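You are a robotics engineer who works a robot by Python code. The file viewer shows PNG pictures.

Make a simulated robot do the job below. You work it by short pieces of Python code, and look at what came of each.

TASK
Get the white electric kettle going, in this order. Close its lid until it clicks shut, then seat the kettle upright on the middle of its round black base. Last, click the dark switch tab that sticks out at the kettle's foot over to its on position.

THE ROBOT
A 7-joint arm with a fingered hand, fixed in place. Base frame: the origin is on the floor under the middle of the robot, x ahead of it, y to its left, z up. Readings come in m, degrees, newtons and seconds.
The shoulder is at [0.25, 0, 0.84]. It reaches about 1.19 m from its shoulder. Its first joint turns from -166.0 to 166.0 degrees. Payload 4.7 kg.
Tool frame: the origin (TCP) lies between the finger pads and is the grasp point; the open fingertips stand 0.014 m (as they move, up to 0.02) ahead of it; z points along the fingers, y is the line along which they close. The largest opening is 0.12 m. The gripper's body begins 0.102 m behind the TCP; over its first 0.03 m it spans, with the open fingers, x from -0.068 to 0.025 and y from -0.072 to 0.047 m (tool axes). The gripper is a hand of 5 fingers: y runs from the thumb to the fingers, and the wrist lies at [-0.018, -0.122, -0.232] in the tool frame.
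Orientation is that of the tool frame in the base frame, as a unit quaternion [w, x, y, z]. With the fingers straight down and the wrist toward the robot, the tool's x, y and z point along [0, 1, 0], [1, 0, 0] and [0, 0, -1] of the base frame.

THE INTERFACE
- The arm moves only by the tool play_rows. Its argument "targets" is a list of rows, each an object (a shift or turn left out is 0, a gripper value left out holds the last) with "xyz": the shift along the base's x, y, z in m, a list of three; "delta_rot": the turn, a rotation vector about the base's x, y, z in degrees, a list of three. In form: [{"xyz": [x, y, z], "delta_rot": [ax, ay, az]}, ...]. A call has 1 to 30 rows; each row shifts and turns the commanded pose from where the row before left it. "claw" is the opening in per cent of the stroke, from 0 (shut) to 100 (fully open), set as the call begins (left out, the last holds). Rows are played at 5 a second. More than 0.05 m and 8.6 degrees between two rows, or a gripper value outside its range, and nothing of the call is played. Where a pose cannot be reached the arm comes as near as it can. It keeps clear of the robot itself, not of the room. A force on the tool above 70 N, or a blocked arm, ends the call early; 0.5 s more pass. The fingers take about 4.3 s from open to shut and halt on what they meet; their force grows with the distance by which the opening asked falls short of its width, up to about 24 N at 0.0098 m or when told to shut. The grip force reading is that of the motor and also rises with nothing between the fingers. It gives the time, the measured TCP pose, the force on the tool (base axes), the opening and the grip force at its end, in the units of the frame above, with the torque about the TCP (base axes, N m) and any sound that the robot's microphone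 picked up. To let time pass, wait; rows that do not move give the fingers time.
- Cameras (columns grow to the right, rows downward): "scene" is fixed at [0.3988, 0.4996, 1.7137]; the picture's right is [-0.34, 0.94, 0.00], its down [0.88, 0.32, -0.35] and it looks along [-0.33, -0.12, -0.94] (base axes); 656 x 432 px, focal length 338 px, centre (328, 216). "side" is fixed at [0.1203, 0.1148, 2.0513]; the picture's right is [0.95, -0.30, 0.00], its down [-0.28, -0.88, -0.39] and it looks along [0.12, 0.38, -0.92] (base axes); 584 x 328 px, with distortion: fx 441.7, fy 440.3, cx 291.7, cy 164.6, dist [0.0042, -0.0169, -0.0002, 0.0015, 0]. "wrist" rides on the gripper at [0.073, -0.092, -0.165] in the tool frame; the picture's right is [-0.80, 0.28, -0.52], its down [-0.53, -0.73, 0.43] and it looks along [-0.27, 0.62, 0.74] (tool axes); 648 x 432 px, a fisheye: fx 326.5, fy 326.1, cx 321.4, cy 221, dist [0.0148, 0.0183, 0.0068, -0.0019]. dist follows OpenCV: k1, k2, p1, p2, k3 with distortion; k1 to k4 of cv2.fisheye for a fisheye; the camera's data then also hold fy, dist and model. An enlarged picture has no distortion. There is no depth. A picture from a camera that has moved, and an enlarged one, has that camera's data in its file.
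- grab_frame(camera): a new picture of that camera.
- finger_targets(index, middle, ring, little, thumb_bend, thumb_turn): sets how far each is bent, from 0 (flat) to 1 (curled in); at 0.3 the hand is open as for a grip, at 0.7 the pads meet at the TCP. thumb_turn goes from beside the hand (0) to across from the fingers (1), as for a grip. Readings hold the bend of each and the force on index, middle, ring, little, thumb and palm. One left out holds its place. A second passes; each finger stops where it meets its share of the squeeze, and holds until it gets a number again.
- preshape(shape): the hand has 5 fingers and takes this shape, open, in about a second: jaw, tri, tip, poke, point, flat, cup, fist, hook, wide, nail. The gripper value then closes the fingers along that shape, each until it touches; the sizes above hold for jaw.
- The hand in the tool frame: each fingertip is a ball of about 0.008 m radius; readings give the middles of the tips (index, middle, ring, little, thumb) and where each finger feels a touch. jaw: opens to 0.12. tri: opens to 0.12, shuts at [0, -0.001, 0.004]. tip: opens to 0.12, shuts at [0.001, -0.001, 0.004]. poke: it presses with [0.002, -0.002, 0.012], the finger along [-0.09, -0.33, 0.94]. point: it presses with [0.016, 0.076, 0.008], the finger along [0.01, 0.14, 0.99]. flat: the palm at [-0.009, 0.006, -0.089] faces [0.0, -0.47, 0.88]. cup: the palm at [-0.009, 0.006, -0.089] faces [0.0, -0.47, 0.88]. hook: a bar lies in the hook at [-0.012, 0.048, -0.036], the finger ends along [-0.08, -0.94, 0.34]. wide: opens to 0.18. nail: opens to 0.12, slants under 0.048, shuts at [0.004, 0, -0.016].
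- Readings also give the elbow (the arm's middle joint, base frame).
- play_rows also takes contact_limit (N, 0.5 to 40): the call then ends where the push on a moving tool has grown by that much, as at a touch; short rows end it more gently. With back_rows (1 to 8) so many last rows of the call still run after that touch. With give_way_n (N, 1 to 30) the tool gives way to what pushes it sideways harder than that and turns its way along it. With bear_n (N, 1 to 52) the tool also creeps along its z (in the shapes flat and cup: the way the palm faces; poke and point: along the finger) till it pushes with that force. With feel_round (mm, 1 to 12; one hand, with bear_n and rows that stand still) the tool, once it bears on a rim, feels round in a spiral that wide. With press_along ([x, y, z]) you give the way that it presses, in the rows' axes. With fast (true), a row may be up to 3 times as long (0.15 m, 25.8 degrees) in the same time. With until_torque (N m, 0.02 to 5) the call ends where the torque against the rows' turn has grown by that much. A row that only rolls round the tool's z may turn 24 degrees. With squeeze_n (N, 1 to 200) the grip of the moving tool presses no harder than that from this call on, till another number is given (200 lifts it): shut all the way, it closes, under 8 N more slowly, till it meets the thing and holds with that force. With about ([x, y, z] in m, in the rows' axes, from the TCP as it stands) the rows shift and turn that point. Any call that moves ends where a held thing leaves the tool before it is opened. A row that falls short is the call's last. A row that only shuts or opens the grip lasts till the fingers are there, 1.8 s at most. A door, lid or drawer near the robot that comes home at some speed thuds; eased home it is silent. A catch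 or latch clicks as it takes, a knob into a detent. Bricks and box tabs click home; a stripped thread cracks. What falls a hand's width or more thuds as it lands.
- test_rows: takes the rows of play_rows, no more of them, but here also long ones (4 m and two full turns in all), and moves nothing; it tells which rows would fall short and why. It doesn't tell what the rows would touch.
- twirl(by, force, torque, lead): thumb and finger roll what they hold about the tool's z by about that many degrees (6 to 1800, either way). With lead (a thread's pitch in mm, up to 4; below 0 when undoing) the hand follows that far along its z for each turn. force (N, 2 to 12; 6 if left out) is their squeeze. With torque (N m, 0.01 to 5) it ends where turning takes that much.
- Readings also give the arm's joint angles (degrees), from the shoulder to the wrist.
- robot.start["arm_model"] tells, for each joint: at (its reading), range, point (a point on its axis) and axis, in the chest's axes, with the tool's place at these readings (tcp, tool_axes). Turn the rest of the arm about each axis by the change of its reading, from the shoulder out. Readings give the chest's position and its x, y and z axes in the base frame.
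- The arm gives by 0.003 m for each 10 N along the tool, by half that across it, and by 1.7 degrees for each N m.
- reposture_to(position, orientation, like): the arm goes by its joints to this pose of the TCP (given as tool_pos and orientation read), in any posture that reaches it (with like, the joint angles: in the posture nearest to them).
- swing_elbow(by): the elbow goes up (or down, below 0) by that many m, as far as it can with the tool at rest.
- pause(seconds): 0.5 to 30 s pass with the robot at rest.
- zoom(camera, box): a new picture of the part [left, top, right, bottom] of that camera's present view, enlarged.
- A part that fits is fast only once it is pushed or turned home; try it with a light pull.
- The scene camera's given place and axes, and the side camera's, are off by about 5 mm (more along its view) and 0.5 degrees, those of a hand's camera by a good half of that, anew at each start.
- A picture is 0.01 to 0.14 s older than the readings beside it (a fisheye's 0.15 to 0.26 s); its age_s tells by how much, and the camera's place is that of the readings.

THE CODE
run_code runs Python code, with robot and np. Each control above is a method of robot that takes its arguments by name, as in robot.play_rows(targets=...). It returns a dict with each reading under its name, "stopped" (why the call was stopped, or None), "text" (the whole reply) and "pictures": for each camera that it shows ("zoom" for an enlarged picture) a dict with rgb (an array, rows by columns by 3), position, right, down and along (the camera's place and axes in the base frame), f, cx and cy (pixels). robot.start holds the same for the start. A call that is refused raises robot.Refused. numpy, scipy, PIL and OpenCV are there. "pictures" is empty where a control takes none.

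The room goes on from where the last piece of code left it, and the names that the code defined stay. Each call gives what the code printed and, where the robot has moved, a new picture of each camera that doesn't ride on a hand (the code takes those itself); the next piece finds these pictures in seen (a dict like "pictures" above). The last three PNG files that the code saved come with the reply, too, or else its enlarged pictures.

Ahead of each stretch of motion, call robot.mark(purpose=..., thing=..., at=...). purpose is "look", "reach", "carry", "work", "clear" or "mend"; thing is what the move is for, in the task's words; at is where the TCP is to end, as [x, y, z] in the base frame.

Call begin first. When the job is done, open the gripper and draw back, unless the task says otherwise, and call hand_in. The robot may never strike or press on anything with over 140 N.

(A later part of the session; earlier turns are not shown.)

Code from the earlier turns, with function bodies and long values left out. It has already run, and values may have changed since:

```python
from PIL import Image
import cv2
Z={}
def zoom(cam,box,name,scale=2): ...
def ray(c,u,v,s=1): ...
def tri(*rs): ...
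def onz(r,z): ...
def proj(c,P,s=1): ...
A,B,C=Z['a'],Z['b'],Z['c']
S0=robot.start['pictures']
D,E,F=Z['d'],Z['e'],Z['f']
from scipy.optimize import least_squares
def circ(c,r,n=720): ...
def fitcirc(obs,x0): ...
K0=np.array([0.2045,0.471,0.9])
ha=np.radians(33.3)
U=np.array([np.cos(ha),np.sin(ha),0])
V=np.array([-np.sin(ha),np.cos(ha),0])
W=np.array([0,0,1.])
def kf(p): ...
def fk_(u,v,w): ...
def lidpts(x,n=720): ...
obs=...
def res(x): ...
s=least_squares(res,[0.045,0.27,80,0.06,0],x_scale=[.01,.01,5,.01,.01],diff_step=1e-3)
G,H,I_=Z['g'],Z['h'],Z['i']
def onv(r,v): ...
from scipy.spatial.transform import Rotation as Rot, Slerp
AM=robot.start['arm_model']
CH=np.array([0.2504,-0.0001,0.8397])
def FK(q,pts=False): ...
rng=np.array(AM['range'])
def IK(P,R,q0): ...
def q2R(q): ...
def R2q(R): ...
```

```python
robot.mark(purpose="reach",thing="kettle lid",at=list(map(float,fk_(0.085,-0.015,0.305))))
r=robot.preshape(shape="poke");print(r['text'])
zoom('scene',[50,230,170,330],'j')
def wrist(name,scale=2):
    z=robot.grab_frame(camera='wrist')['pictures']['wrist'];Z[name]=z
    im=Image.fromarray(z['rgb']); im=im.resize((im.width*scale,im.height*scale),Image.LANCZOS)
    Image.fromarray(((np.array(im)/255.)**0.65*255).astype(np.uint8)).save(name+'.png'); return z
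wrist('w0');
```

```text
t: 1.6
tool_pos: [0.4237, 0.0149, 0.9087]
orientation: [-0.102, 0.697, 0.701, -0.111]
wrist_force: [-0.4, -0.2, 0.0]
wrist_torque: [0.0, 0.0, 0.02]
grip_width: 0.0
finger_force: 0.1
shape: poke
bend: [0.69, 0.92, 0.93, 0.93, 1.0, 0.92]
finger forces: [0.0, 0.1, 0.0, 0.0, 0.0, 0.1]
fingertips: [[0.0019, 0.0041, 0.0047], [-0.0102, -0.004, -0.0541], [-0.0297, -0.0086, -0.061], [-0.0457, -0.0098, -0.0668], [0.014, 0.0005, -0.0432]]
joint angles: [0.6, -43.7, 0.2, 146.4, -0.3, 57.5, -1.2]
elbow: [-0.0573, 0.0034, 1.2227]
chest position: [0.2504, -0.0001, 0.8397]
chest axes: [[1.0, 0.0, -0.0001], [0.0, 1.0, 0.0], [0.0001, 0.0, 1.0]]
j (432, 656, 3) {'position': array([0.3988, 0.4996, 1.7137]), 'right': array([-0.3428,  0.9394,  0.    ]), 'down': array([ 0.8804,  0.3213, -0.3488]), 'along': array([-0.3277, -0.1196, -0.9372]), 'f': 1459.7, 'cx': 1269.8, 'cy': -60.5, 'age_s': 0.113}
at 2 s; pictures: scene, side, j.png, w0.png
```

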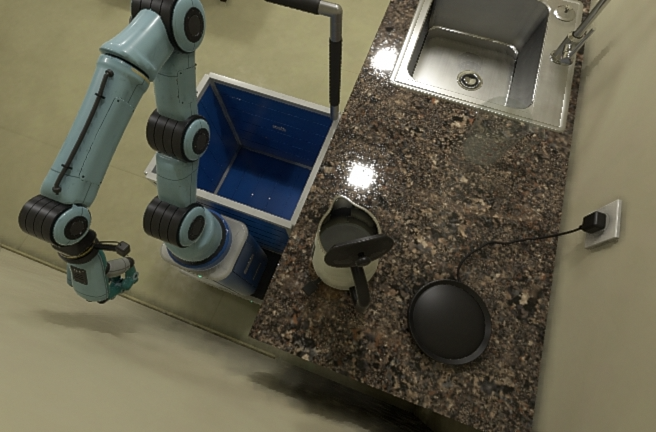

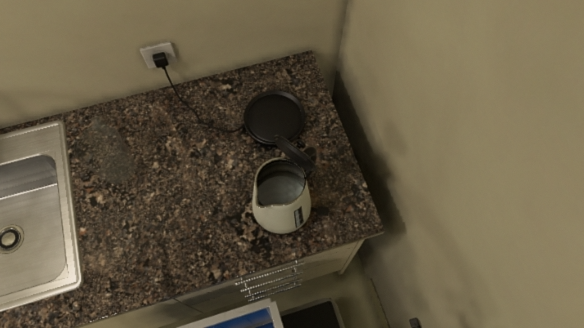

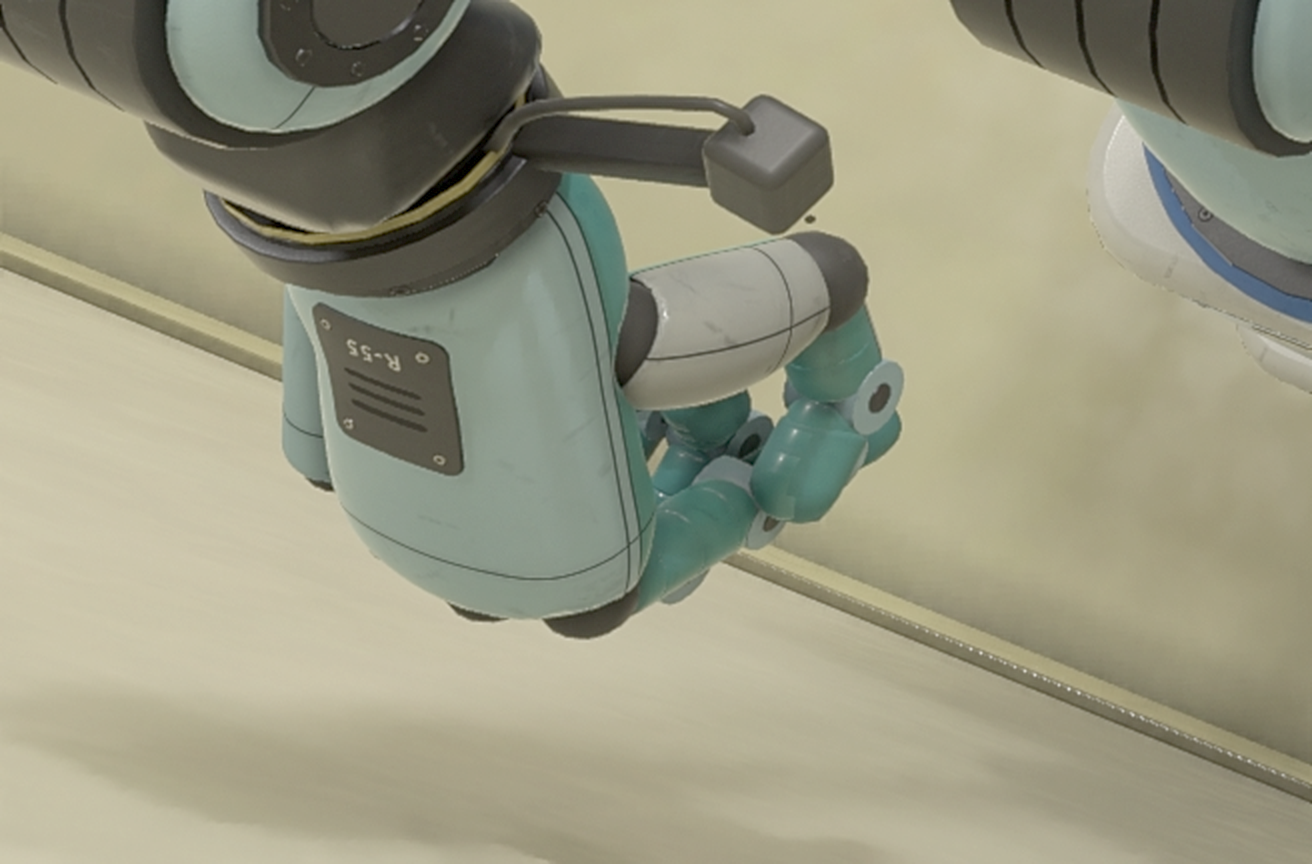

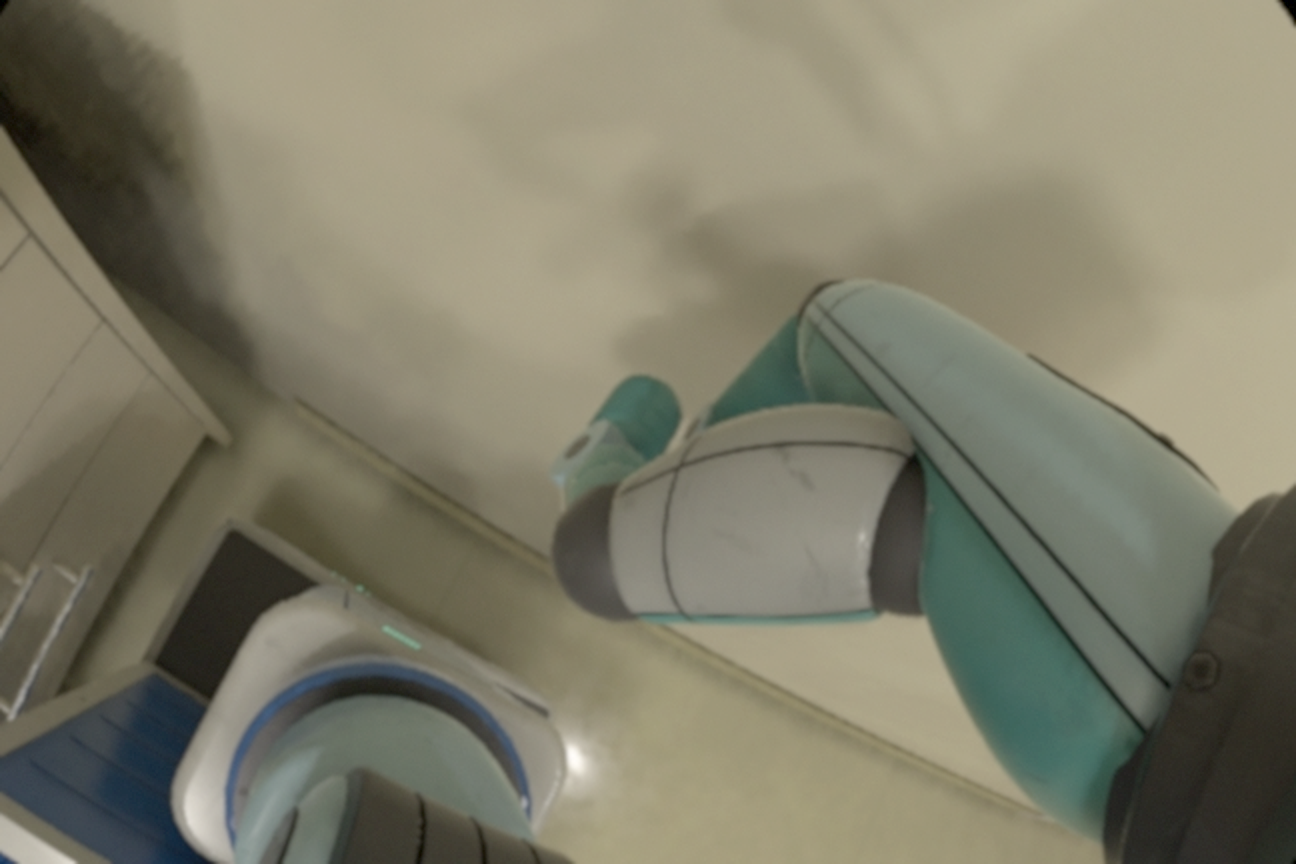

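```python
last=r
def cur(): return np.array(last['tool_pos']),q2R(last['orientation'])
def rv(ax,deg): return Rot.from_rotvec(np.array(ax,float)/np.linalg.norm(ax)*np.radians(deg)).as_matrix()
def rows_of(poses,start=None):
    p0,R0=start or cur(); out=[]
    for p,R in poses:
        out.append({'xyz':[float(x) for x in p-p0],'delta_rot':[float(x) for x in np.degrees(Rot.from_matrix(R@R0.T).as_rotvec())]}); p0,R0=p,R
    return out
def play(rows,show=True,**kw):
    global last
    last=robot.play_rows(targets=rows,**kw)
    if show: print(last['text'])
    return last
def mx(rows): return len(rows),max(np.linalg.norm(r['xyz']) for r in rows),max(np.linalg.norm(r['delta_rot']) for r in rows)
def slerp(R0,R1,s): return Rot.from_rotvec(Rot.from_matrix(R1@R0.T).as_rotvec()*s).as_matrix()@R0
TIP=np.array([0.0019,0.0041,0.0047]); WR=np.array([-0.018,-0.122,-0.232])
fd=np.array([-0.09,-0.33,0.94]);fd/=np.linalg.norm(fd)
def Rpoke(head,fd=fd):
    y=np.array([0,1.,0]);y-=fd*(y@fd);y/=np.linalg.norm(y);T=np.stack([np.cross(y,fd),y,fd],1)
    h=np.radians(head);Y=np.array([np.cos(h),np.sin(h),0]);Bm=np.stack([np.cross(Y,-W),Y,-W],1)
    return Bm@T.T
Rend=Rpoke(103)
def lidpose(a,rho=0.098,h=0.015,v=-0.02):
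    ar=np.radians(a); R=rv(V,25*np.clip(a,0,100)/100)@Rend
    t=fk_(0.060-rho*np.cos(ar)+h*np.sin(ar),v,0.203+rho*np.sin(ar)+h*np.cos(ar))
    return t-R@TIP,R
p1,R1=lidpose(100); p1=p1+np.array([0,0,0.006])
p0,R0=cur(); w0=p0+R0@WR; w1=p1+R1@WR
N=22; path=[]; q=last['joint angles']
for i in range(1,N+1):
    t=i/N; s=0.45*t+0.55*(1-np.cos(np.pi*t))/2
    R=slerp(R0,R1,s); w=w0+(w1-w0)*s; w[2]=w0[2]+(w1[2]-w0[2])*np.sin(s*np.pi/2)
    p=w-R@WR; path.append((p,R)); q,e=IK(p,R,q)
    print(i,p,kf(p),np.round(q),round(e,4))
rows=rows_of(path);print(mx(rows));print(robot.test_rows(targets=rows)['text'])
```

```text
1 [0.4239 0.0297 0.9166] [-0.0589 -0.4893  0.0166] [ -4. -43.  -0. 146.  -0.  58.   1.] 0.0
2 [0.4239 0.048  0.9265] [-0.0488 -0.474   0.0265] [ -8. -43.  -1. 144.   1.  59.   3.] 0.0
3 [0.4234 0.0696 0.9385] [-0.0374 -0.4557  0.0385] [-13. -42.  -1. 143.   1.  60.   5.] 0.0
4 [0.4223 0.0942 0.9524] [-0.0249 -0.4345  0.0524] [-19. -41.  -1. 141.   3.  61.   7.] 0.0
5 [0.4203 0.1213 0.9682] [-0.0116 -0.4107  0.0682] [-24. -40.  -2. 139.   4.  62.   8.] 0.0
6 [0.4172 0.1506 0.9857] [ 0.0019 -0.3846  0.0857] [-30. -38.  -2. 137.   6.  62.   9.] 0.0
7 [0.413  0.1814 1.0046] [ 0.0153 -0.3565  0.1046] [-34. -36.  -2. 134.   8.  62.   9.] 0.0
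8 [0.4075 0.2131 1.0244] [ 0.0281 -0.327   0.1244] [-39. -34.  -3. 131.  10.  62.   8.] 0.0
9 [0.4008 0.2452 1.0449] [ 0.0401 -0.2965  0.1449] [-43. -31.  -3. 128.  13.  62.   7.] 0.0
10 [0.393  0.2768 1.0655] [ 0.0509 -0.2658  0.1655] [-46. -29.  -3. 125.  16.  62.   4.] 0.0
11 [0.3841 0.3075 1.0857] [ 0.0604 -0.2353  0.1857] [-49. -26.  -3. 122.  20.  61.   1.] 0.0
12 [0.3746 0.3367 1.105 ] [ 0.0684 -0.2056  0.205 ] [-51. -24.  -4. 119.  23.  62.  -3.] 0.0
13 [0.3646 0.3639 1.1231] [ 0.075  -0.1774  0.2231] [-54. -21.  -4. 116.  27.  62.  -7.] 0.0
14 [0.3545 0.3889 1.1395] [ 0.0803 -0.151   0.2395] [-55. -19.  -4. 113.  31.  62. -11.] 0.0
15 [0.3446 0.4114 1.1541] [ 0.0843 -0.1267  0.2541] [-57. -16.  -4. 110.  34.  63. -15.] 0.0
16 [0.3351 0.4313 1.1668] [ 0.0873 -0.1049  0.2668] [-58. -14.  -4. 108.  37.  64. -19.] 0.0
17 [0.3263 0.4486 1.1774] [ 0.0895 -0.0856  0.2774] [-59. -12.  -4. 106.  40.  65. -23.] 0.0
18 [0.3183 0.4634 1.1861] [ 0.091  -0.0688  0.2861] [-60. -10.  -4. 104.  43.  66. -26.] 0.0
19 [0.3114 0.4759 1.1931] [ 0.092  -0.0546  0.2931] [-61.  -9.  -4. 102.  46.  67. -30.] 0.0
20 [0.3054 0.4861 1.1984] [ 0.0926 -0.0428  0.2984] [-61.  -7.  -4. 101.  48.  68. -32.] 0.0
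21 [0.3005 0.4943 1.2025] [ 0.0931 -0.0332  0.3025] [-62.  -6.  -4. 100.  49.  69. -35.] 0.0
22 [0.2967 0.5006 1.2054] [ 0.0933 -0.0258  0.3054] [-62.  -5.  -4.  99.  51.  69. -37.] 0.0
(22, np.float64(0.038589045365668165), np.float64(6.004794026972854))
every row is in reach
fingertips at the last pose, as now bent (base frame): [[0.292, 0.504, 1.203], [0.332, 0.493, 1.247], [0.354, 0.493, 1.243], [0.37, 0.492, 1.241], [0.307, 0.494, 1.249]]
at 2 s; pictures: scene, side
```

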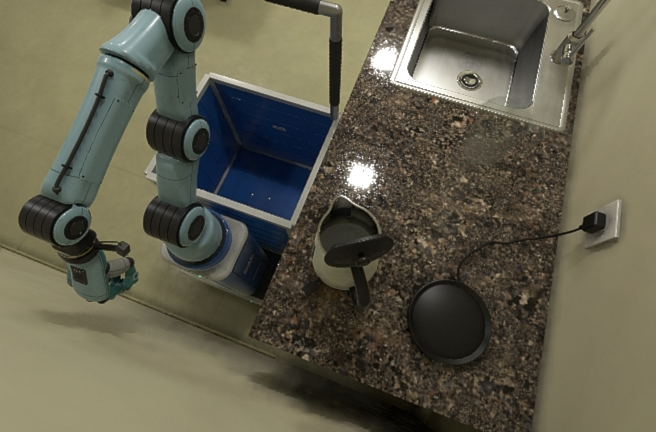

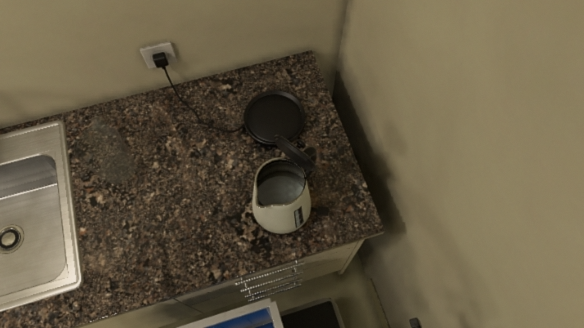

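```python
robot.mark(purpose="reach",thing="kettle lid",at=list(map(float,p1)))
play(rows[:10]); wrist('w1')
z=Z['w1'];print(proj(z,[fk_(0,0,0.1),fk_(0.129,0,0.11),[0.304,0.42,0.927],fk_(0.05,0,0.32)]))
```

```text
t: 4.2
tool_pos: [0.3922, 0.275, 1.0651]
orientation: [-0.187, 0.388, 0.902, -0.039]
wrist_force: [0.8, -0.3, 0.5]
wrist_torque: [0.0, -0.01, -0.01]
grip_width: 0.0
finger_force: 0.0
shape: poke
bend: [0.71, 0.93, 0.95, 0.96, 1.0, 1.0]
finger forces: [0.1, 0.1, 0.0, 0.0, 0.0, 0.0]
fingertips: [[0.0023, 0.0001, 0.0038], [-0.0099, -0.0037, -0.0563], [-0.0299, -0.008, -0.0666], [-0.0446, -0.0095, -0.0733], [0.0069, -0.0023, -0.0484]]
joint angles: [-45.6, -36.2, 10.7, 117.5, 16.3, 63.0, 3.8]
elbow: [0.1001, -0.1506, 1.2758]
joints allow a turn about the tool's z of: [120.0, -130.0]
chest position: [0.2503, -0.0001, 0.8397]
chest axes: [[1.0, 0.0, -0.0001], [0.0, 1.0, 0.0], [0.0001, 0.0, 1.0]]
[[ 55.073  181.4304]
 [140.294   92.3615]
 [170.6881 222.2999]
 [-28.9322 -68.2154]]
at 4 s; pictures: scene, side, w1.png
```

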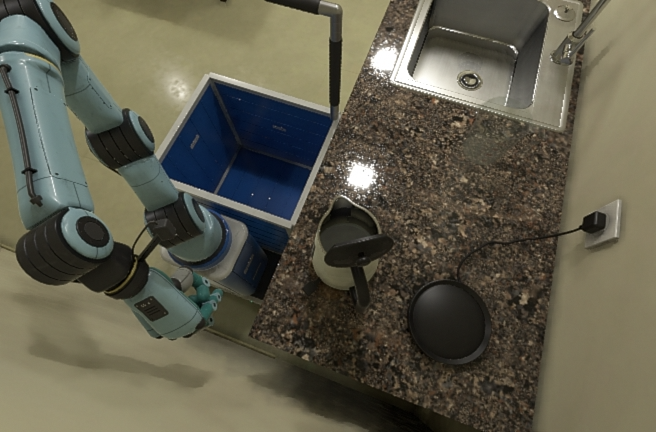

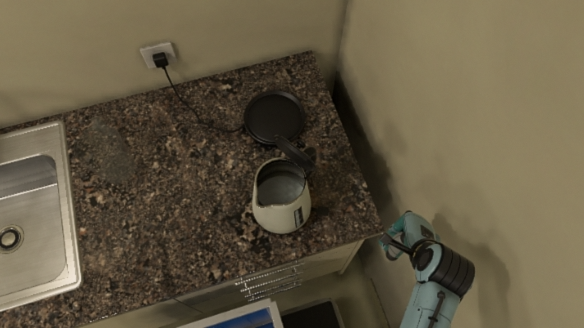

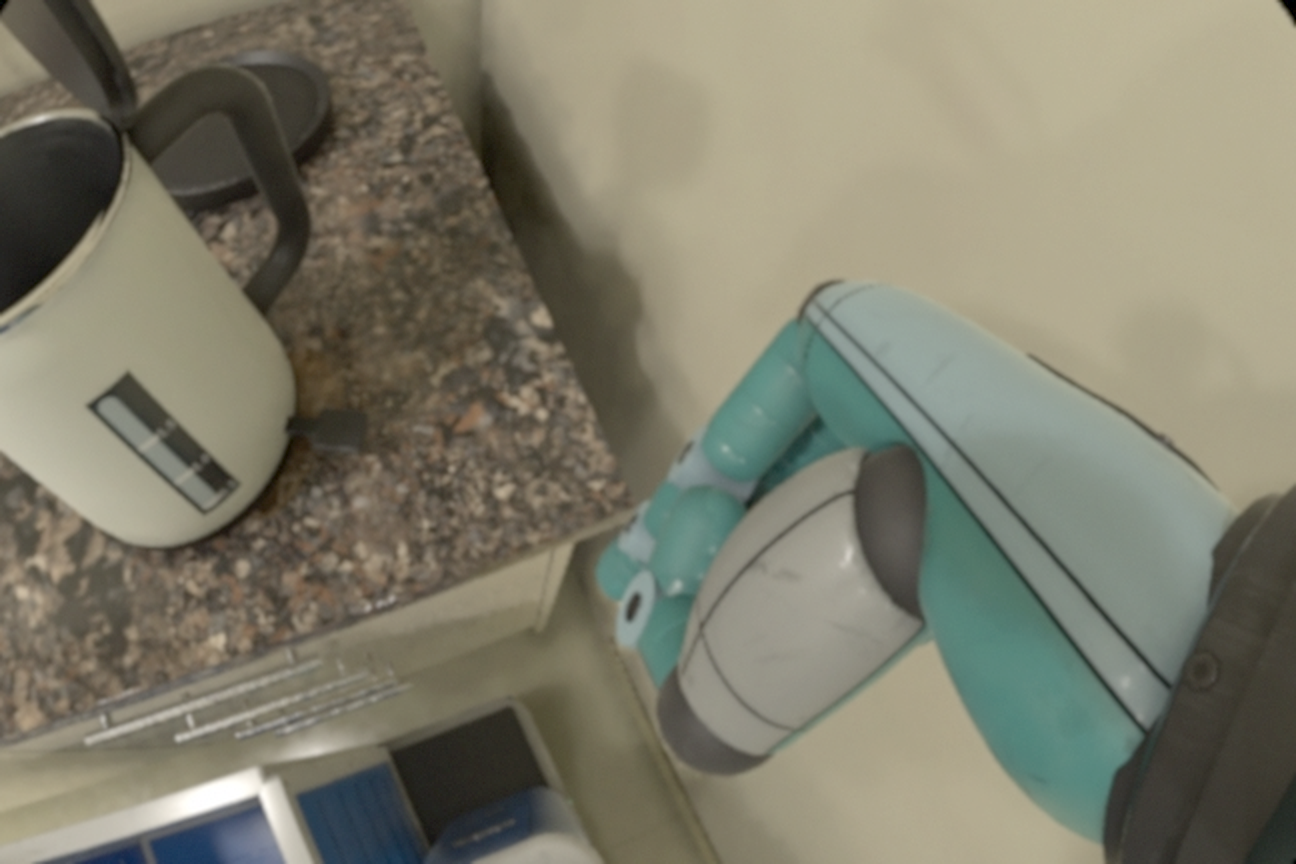

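```python
zoom('wrist',[0,0,230,180],'w1a')
zoom('wrist',[130,185,200,245],'w1b')
zoom('wrist',[120,100,340,300],'w1c')
POSE={'w1':cur()}
```

```text
w1a (648, 648, 3) {'position': array([0.3448, 0.252 , 1.2602]), 'right': array([ 0.8901, -0.4187,  0.1798]), 'down': array([-0.3236, -0.8586, -0.3976]), 'along': array([ 0.3209,  0.2957, -0.8998]), 'f': 321.6, 'cx': 689.5, 'cy': 689.5, 'age_s': 0.209}
w1b (648, 648, 3) {'position': array([0.3448, 0.252 , 1.2602]), 'right': array([ 0.8901, -0.4187,  0.1798]), 'down': array([-0.3236, -0.8586, -0.3976]), 'along': array([ 0.3209,  0.2957, -0.8998]), 'f': 2385.5, 'cx': 1576.2, 'cy': 373.4, 'age_s': 0.209}
w1c (648, 648, 3) {'position': array([0.3448, 0.252 , 1.2602]), 'right': array([ 0.8901, -0.4187,  0.1798]), 'down': array([-0.3236, -0.8586, -0.3976]), 'along': array([ 0.3209,  0.2957, -0.8998]), 'f': 813.0, 'cx': 599.5, 'cy': 389.8, 'age_s': 0.209}
at 4 s; pictures: w1a.png, w1b.png, w1c.png
```

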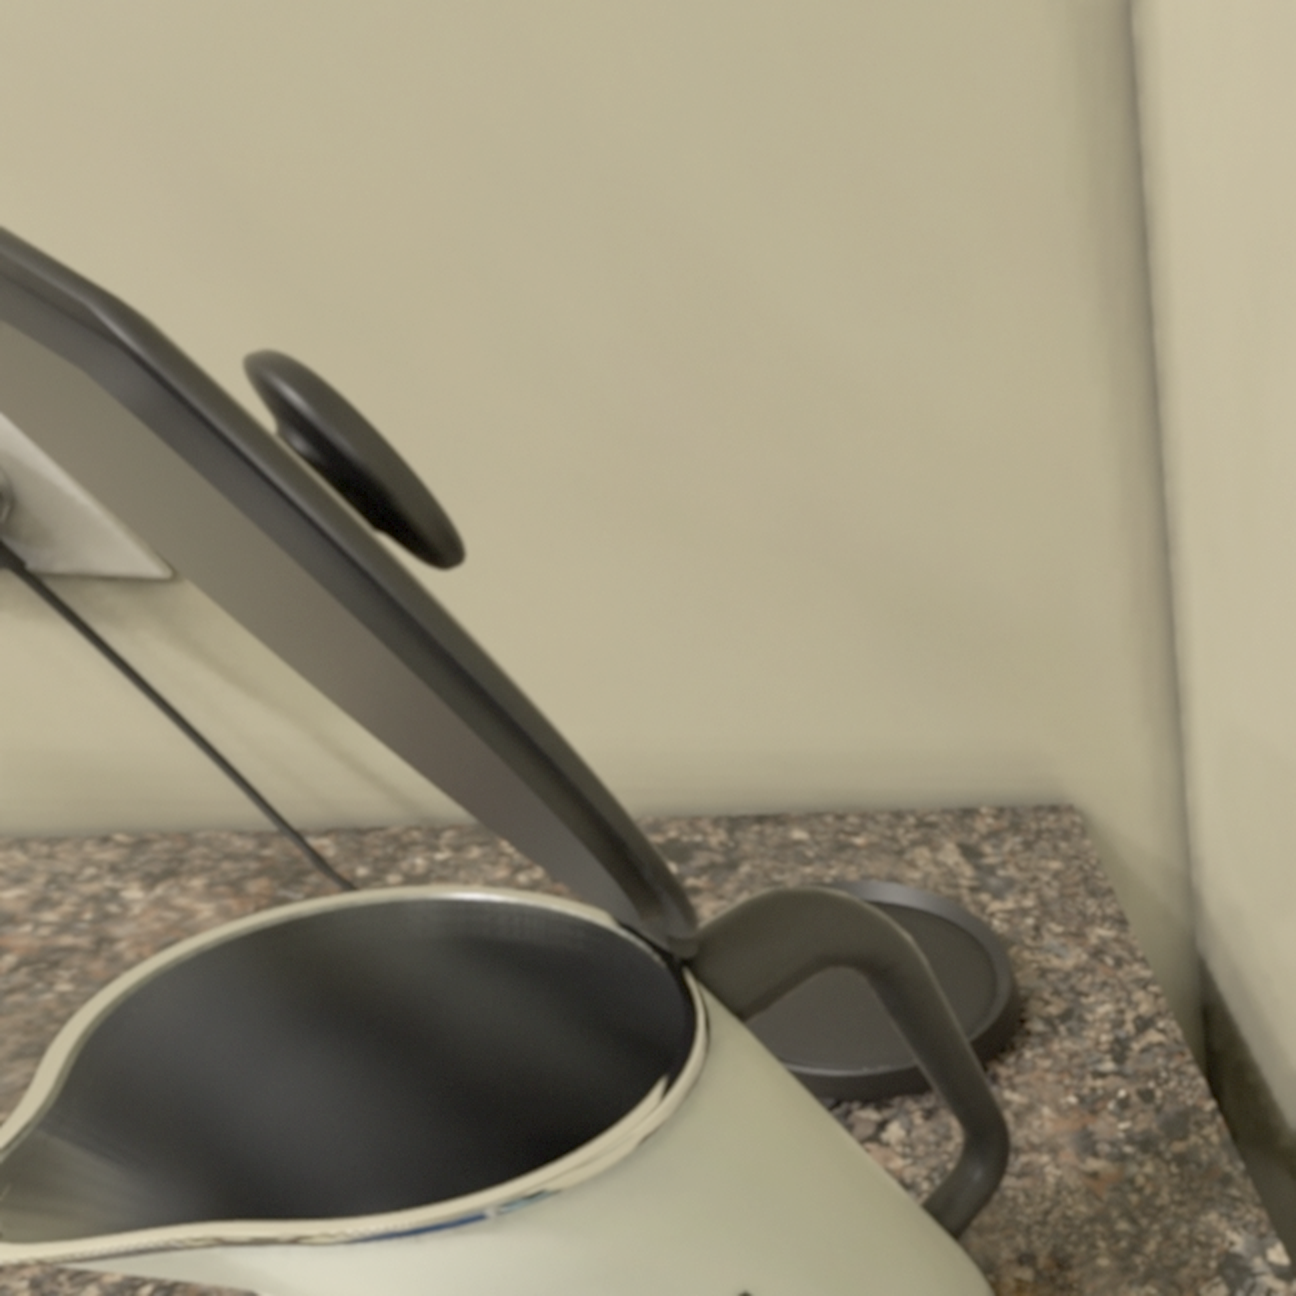

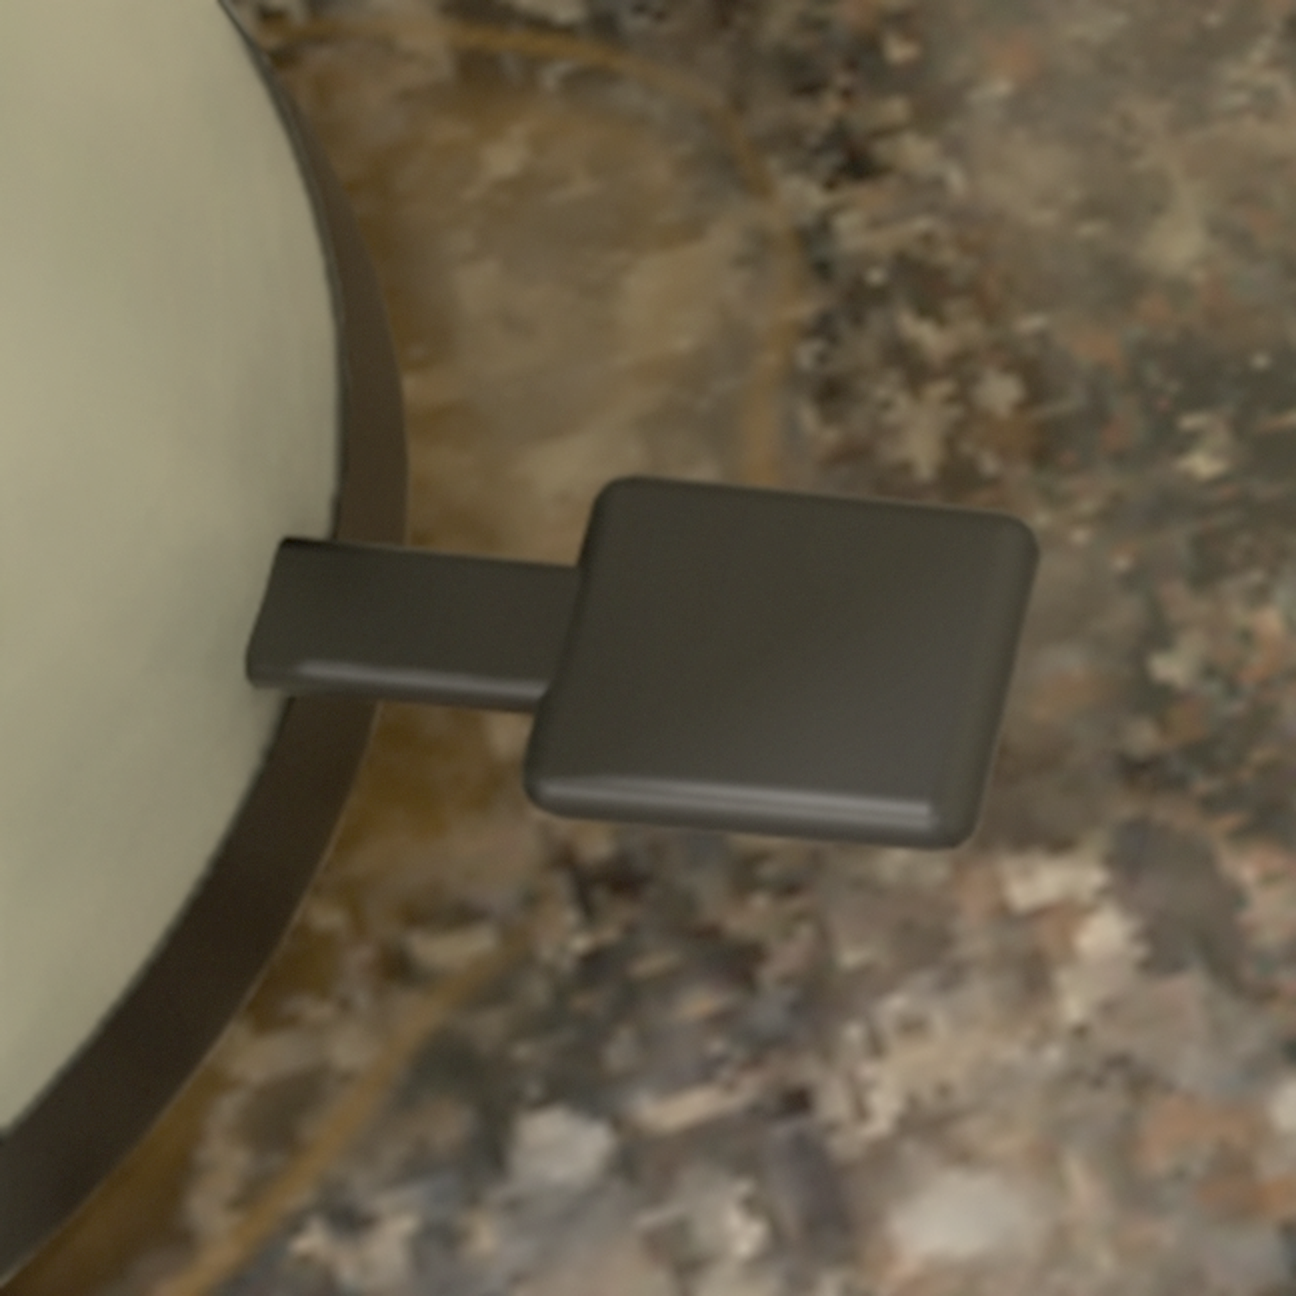

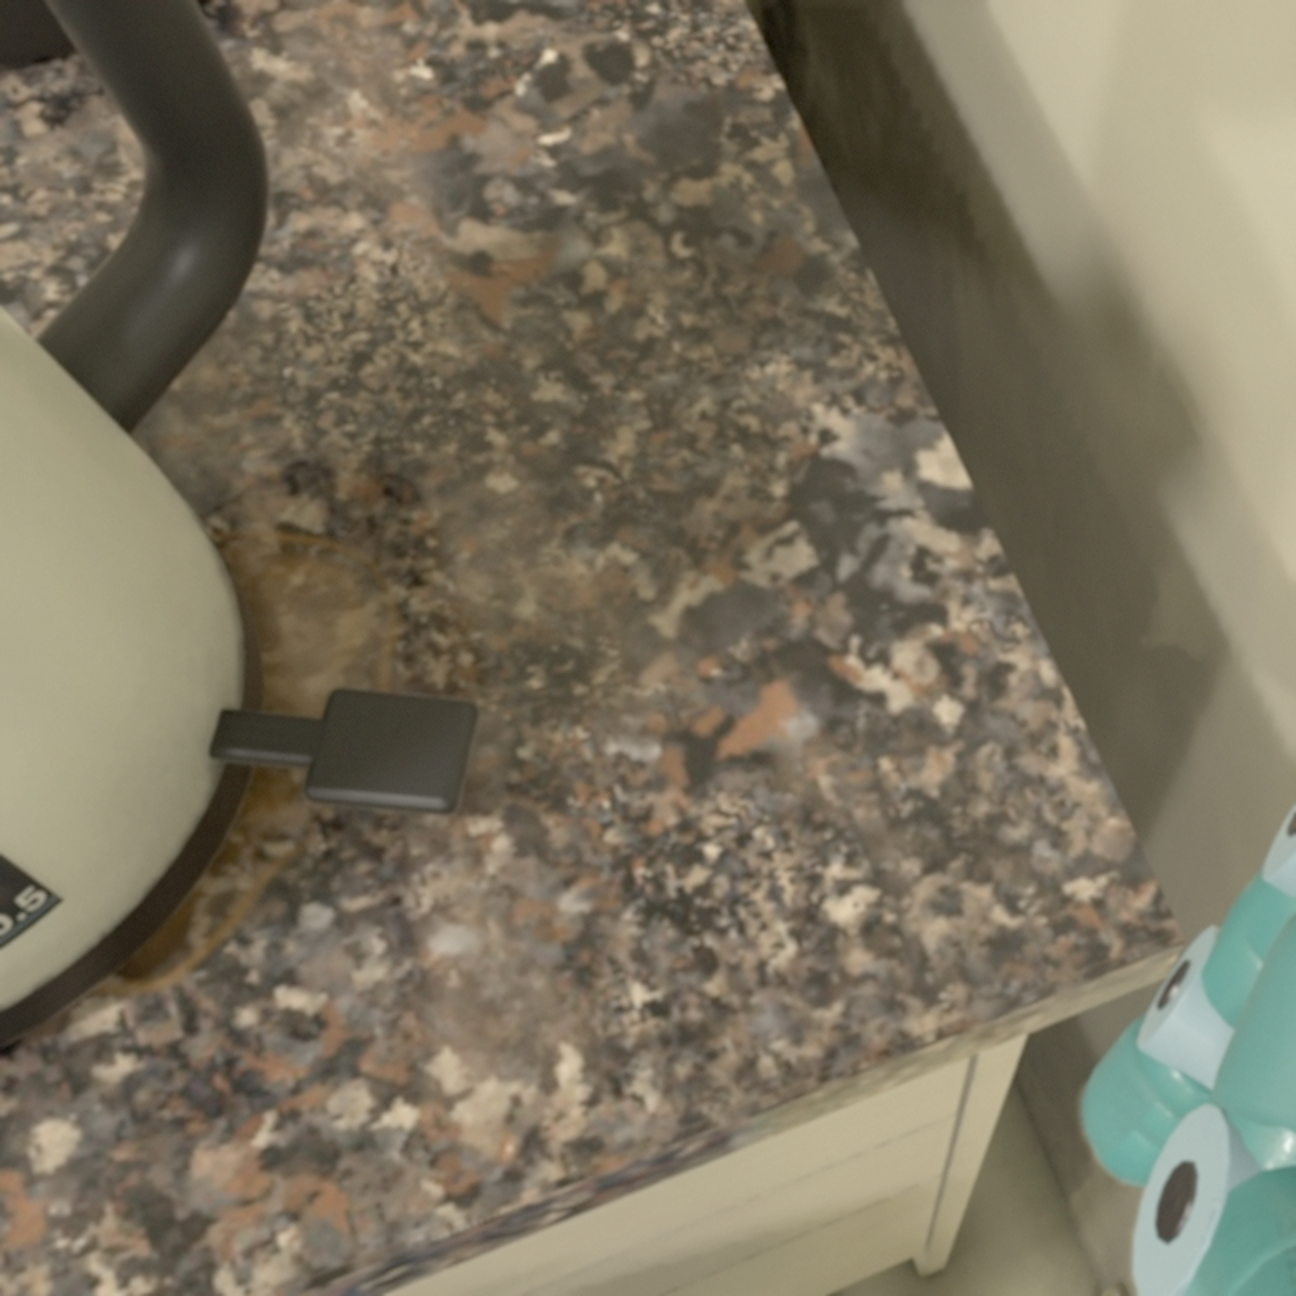

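```python
def zq(cam,box,name):
    Z[name]=robot.zoom(camera=cam,box=box)['pictures']['zoom']; return Z[name]
zq('scene',[250,230,550,430],'s1');zq('scene',[300,100,570,280],'s2')
zq('side',[180,40,400,165],'d1');zq('side',[170,160,400,290],'d2');zq('side',[60,100,260,250],'d3')
zq('wrist',[110,20,270,180],'w1d');zq('wrist',[20,240,160,380],'w1e')
CAM={k:'scene' for k in ['a','c','e','g','s1','s2']};CAM.update({k:'side' for k in ['b','d','f','h','i','d1','d2','d3']});CAM.update({k:'wrist' for k in ['w1','w1a','w1b','w1c','w1d','w1e']})
RES=0.001;X0,Y0=-0.15,0.32
gx,gy=np.meshgrid(np.arange(X0,0.455,RES),np.arange(Y0,0.95,RES))
GP=np.stack([gx.ravel(),gy.ravel(),np.full(gx.size,0.9)],1)
def rect(c):
    uv=proj(c,GP).reshape(*gx.shape,2).astype(np.float32)
    g=cv2.cvtColor(c['rgb'],cv2.COLOR_RGB2GRAY).astype(np.float32)
    ok=(uv[...,0]>1)&(uv[...,0]<g.shape[1]-2)&(uv[...,1]>1)&(uv[...,1]<g.shape[0]-2)&(((GP-c['position'])@c['along']).reshape(gx.shape)>0.02)
    im=cv2.remap(g,uv[...,0],uv[...,1],cv2.INTER_LINEAR)
    im=cv2.GaussianBlur(im,(0,0),1.0)-cv2.GaussianBlur(im,(0,0),6)
    return im,ok
RC={}
def match(a,b,hw=18,sr=18,st=25):
    for k in (a,b):
        if k not in RC: RC[k]=rect(Z[k])
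    (ia,oa),(ib,ob)=RC[a],RC[b];out=[]
    m=hw+sr
    for y in range(m,ia.shape[0]-m,st):
        for x in range(m,ia.shape[1]-m,st):
            if not(oa[y-hw:y+hw+1,x-hw:x+hw+1].all() and ob[y-hw:y+hw+1,x-hw:x+hw+1].all()):continue
            T=ia[y-hw:y+hw+1,x-hw:x+hw+1]
            if np.percentile(np.abs(T),35)<2: continue
            c=cv2.matchTemplate(ib[y-m:y+m+1,x-m:x+m+1],T,cv2.TM_CCOEFF_NORMED)
            j,i=np.unravel_index(c.argmax(),c.shape)
            if c[j,i]<0.8 or not(0<i<2*sr and 0<j<2*sr):continue
            dx=i-sr+0.5*(c[j,i-1]-c[j,i+1])/(c[j,i-1]-2*c[j,i]+c[j,i+1]);dy=j-sr+0.5*(c[j-1,i]-c[j+1,i])/(c[j-1,i]-2*c[j,i]+c[j+1,i])
            out.append((a,b,np.array([X0+x*RES,Y0+y*RES,0.9]),np.array([X0+(x+dx)*RES,Y0+(y+dy)*RES,0.9])))
    return out
M=[]
names=['s1','s2','d1','d2','d3','w1c','w1d','w1e']
for i,a in enumerate(names):
    for b in names[i+1:]:
        if CAM[a]!=CAM[b]:
            m=match(a,b);M+=m
            if m:print(a,b,len(m),np.mean([k[3]-k[2] for k in m],0))
OFF={'scene':0,'side':6,'wrist':12}
def corr(c,cam,x):
    o=OFF[cam];Rm=np.stack([c['right'],c['down'],c['along']],1)
    R2=Rm@Rot.from_rotvec(x[o+3:o+6]).as_matrix()
    d=dict(c);d['position']=c['position']+Rm@x[o:o+3];d['right'],d['down'],d['along']=R2.T;d['dR']=R2@np.linalg.inv(Rm)
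    return d
sig=np.r_[[.004,.004,.007],[np.radians(.4)]*3,[.004,.004,.007],[np.radians(.4)]*3,[.0025,.0025,.004],[np.radians(.25)]*3]
EXTRA=[]
def ba():
    grp={}
    for a,b,p,q in M: grp.setdefault((a,b),[]).append((p,q))
    grp={k:np.array(v) for k,v in grp.items()}
    def back(n,P,x):
        c=corr(Z[n],CAM[n],x);d=(P-Z[n]['position'])@c['dR'].T
        return c['position']+d*((x[18]-c['position'][2])/d[:,2])[:,None]
    def res(x):
        o=[x[:18]/sig,[(x[18]-0.9)/0.02]]
        for (a,b),v in grp.items(): o.append(((back(a,v[:,0],x)-back(b,v[:,1],x))[:,:2]/0.0005).ravel())
        for n,P,uv,sg in EXTRA: o.append((proj(corr(Z[n],CAM[n],x),P,2)[0]-uv)/sg)
        return np.concatenate(o)
    s=least_squares(res,np.r_[np.zeros(18),0.9],x_scale=np.r_[sig,0.01],loss='soft_l1',f_scale=2)
    print(s.x[:18].reshape(3,6),s.x[18],'rms',np.sqrt(np.mean(s.fun[19:]**2))*0.5,'mm', 'sd z',np.sqrt(np.linalg.inv(s.jac.T@s.jac)[18,18]))
    return s.x
XC=ba()
def cz(n): return corr(Z[n],CAM[n],XC)
for n,pa,pb,pw in [('tab1',(408,650),(752,451),(605,478)),('tab2',(360,600),(746,502),(522,805)),('tab3',(349,708),(815,462),(1040,525)),('tab4',(303,657),(808,511),(970,843))]:
    print(n,*tri(ray(cz('a'),*pa,2),ray(cz('b'),*pb,2),ray(cz('w1b'),*pw,2)))
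print('knob',tri(ray(cz('g'),703,98,2),ray(cz('h'),533,112,2),ray(cz('w1a'),362,465,2)))
print('spout',tri(ray(cz('a'),555,37,2),ray(cz('b'),395,458,2)))
print('rim outer',fitcirc([(cz('a'),[(408,290),(420,220),(420,365),(455,420),(828,280),(805,205),(760,145)]),(cz('b'),[(530,163),(450,182),(400,228),(375,290),(680,295),(660,232),(660,375),(610,425)]),(cz('w1a'),[(430,886),(250,913),(560,898),(708,1030),(660,1120),(560,1185)])],[0.2,0.46,1.1,0.06]))
```

```text
s1 d1 110 [ 0.0007 -0.0041  0.    ]
s1 d2 47 [-0.0008  0.0028  0.    ]
s1 d3 33 [ 0.003  -0.0023  0.    ]
s1 w1c 57 [0.0011 0.0116 0.    ]
s1 w1d 55 [0.0002 0.0141 0.    ]
s1 w1e 3 [0.0009 0.0098 0.    ]
s2 d1 35 [ 0.0039 -0.0031  0.    ]
s2 d2 42 [0.0041 0.0009 0.    ]
s2 d3 134 [ 0.0052 -0.0016  0.    ]
s2 w1e 3 [0.     0.0091 0.    ]
d1 w1c 6 [0.0026 0.0136 0.    ]
d1 w1d 18 [0.0023 0.0151 0.    ]
d2 w1c 40 [0.0029 0.0086 0.    ]
d2 w1d 8 [0.003 0.011 0.   ]
d2 w1e 22 [-0.0026  0.0062  0.    ]
d3 w1e 7 [-0.005   0.0073  0.    ]
[[-0.0011 -0.0001  0.0167 -0.0003 -0.0063 -0.0015]
 [ 0.0046  0.0021  0.0189  0.0035  0.0019 -0.0047]
 [-0.0011 -0.0018 -0.0085 -0.0041  0.0056 -0.    ]] 0.9297349774312639 rms 0.7337280317732561 mm sd z 0.007005978740914678
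tab1 [0.2993 0.4332 0.9527] [0.0002, 0.0004, 0.0002]
tab2 [0.2892 0.4122 0.952 ] [0.0004, 0.0005, 0.0007]
tab3 [0.3238 0.4213 0.9506] [0.0007, 0.0008, 0.0003]
tab4 [0.3135 0.4011 0.9496] [0.0006, 0.0007, 0.0004]
knob (array([0.2699, 0.5044, 1.1947]), [0.0004, 0.0005, 0.0002])
spout (array([0.1462, 0.4236, 1.1141]), [0.002, 0.002])
rim outer (array([0.2109, 0.4659, 1.1173, 0.0576]), np.float64(0.001801326294812687))
at 4 s; pictures: 031_zoom.png, 032_zoom.png, 033_zoom.png
```

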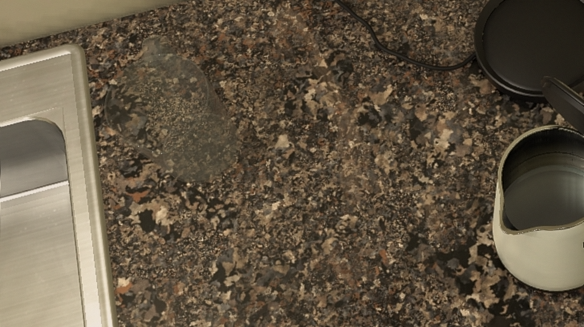

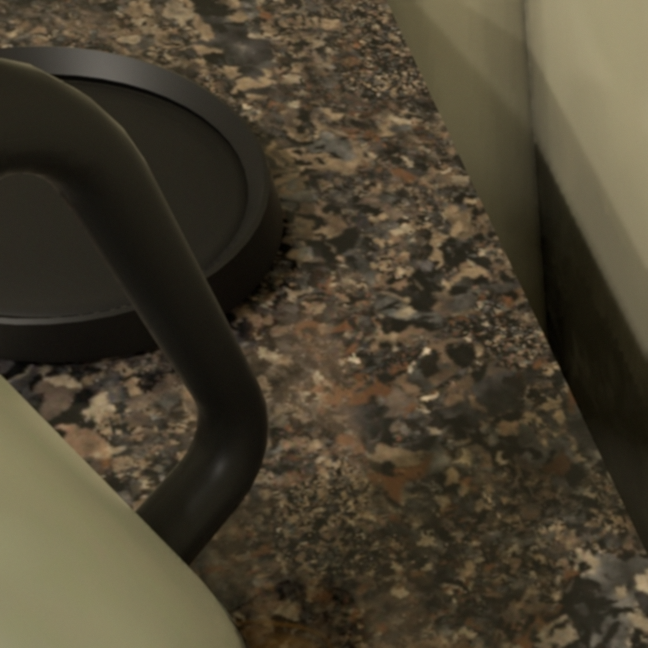

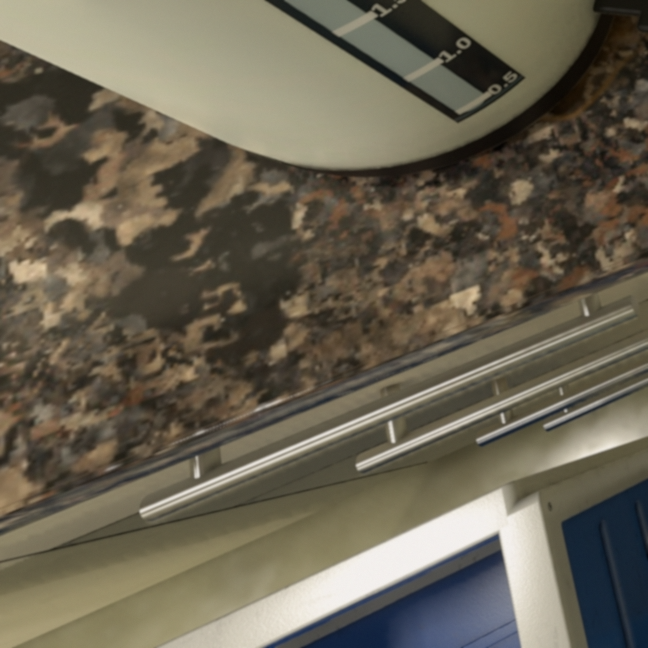

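```python
def ba(thr=0.0008):
    keep=[True]*len(M); x=np.r_[np.zeros(18),0.9]
    def tr(a,b,P,x):
        c=corr(Z[a],CAM[a],x);d=(P-Z[a]['position'])@c['dR'].T
        Q=c['position']+d*((x[18]-c['position'][2])/d[:,2])[:,None]
        c=corr(Z[b],CAM[b],x);d=(Q-c['position'])@np.linalg.inv(c['dR']).T
        return Z[b]['position']+d*((0.9-Z[b]['position'][2])/d[:,2])[:,None]
    grp={}
    for a,b,p,q in M: grp.setdefault((a,b),[]).append((p,q))
    grp={k:np.array(v) for k,v in grp.items()}
    for it in range(2):
        def res(x):
            o=[x[:18]/sig,[(x[18]-0.9)/0.02]]
            for n,P,uv,sg in EXTRA: o.append((proj(corr(Z[n],CAM[n],x),P,2)[0]-uv)/sg)
            for (a,b),v in grp.items(): o.append(((tr(a,b,v[:,0],x)-v[:,1])[:,:2]/0.001).ravel())
            return np.concatenate(o)
        s=least_squares(res,x,x_scale=np.r_[sig,0.01],loss='soft_l1' if it==0 else 'linear',f_scale=2);x=s.x
        grp={k:v[np.linalg.norm(tr(*k,v[:,0],x)-v[:,1],axis=1)<thr] for k,v in grp.items()}
    ne=2*len(EXTRA)
    print(x[:18].reshape(3,6),x[18],'n',sum(len(v) for v in grp.values()),'rms',np.sqrt(np.mean(s.fun[19+ne:]**2)),'mm', 'sd z',np.sqrt(np.linalg.inv(s.jac.T@s.jac)[18,18]),s.fun[19:19+ne])
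    return x
XC=ba()
def tipw(i=0):
    p,R=cur();return p+R@np.array(last['fingertips'][i])
for cam,n in (('scene','t1'),('side','t2')):
    u,v=proj(S0[cam],tipw())[0];zoom(cam,[int(u-35),int(v-30),int(u+35),int(v+30)],n);CAM[n]=cam
    print(proj(Z[n],[tipw(),tipw(4),Z['w1']['position']],2),proj(cz(n),[tipw(),tipw(4),cz('w1')['position']],2))
```

```text
[[ 0.004   0.0023  0.0064 -0.0007 -0.0055 -0.0012]
 [ 0.0015  0.0008 -0.0026  0.0038  0.0017 -0.0043]
 [ 0.0002  0.0008 -0.0028 -0.0042  0.0053  0.0005]] 0.9121575387747841 n 610 rms 0.10354274519803884 mm sd z 0.005081861373843241 []
t1 (432, 656, 3) {'position': array([0.3988, 0.4996, 1.7137]), 'right': array([-0.3428,  0.9394,  0.    ]), 'down': array([ 0.8804,  0.3213, -0.3488]), 'along': array([-0.3277, -0.1196, -0.9372]), 'f': 2432.8, 'cx': 1112.8, 'cy': -338.4, 'age_s': 0.121}
[[ 661.2874  444.2631]
 [ 464.6298  498.0406]
 [  20.7551 -356.0809]] [[ 643.0219  430.4705]
 [ 440.8209  483.6694]
 [ -39.4744 -403.7753]]
t2 (327, 584, 3) {'position': array([0.1203, 0.1148, 2.0513]), 'right': array([ 0.9538, -0.3003,  0.    ]), 'down': array([-0.2761, -0.877 , -0.3932]), 'along': array([ 0.1181,  0.375 , -0.9195]), 'f': 2403.1, 'cx': -204.2, 'cy': -247.6, 'age_s': 0.104}
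[[589.6907 331.9177]
 [710.6311 261.5018]
 [624.062  273.6408]] [[568.4831 348.7404]
 [688.8702 278.6465]
 [601.5002 296.5992]]
at 4 s; pictures: t1.png, t2.png
```

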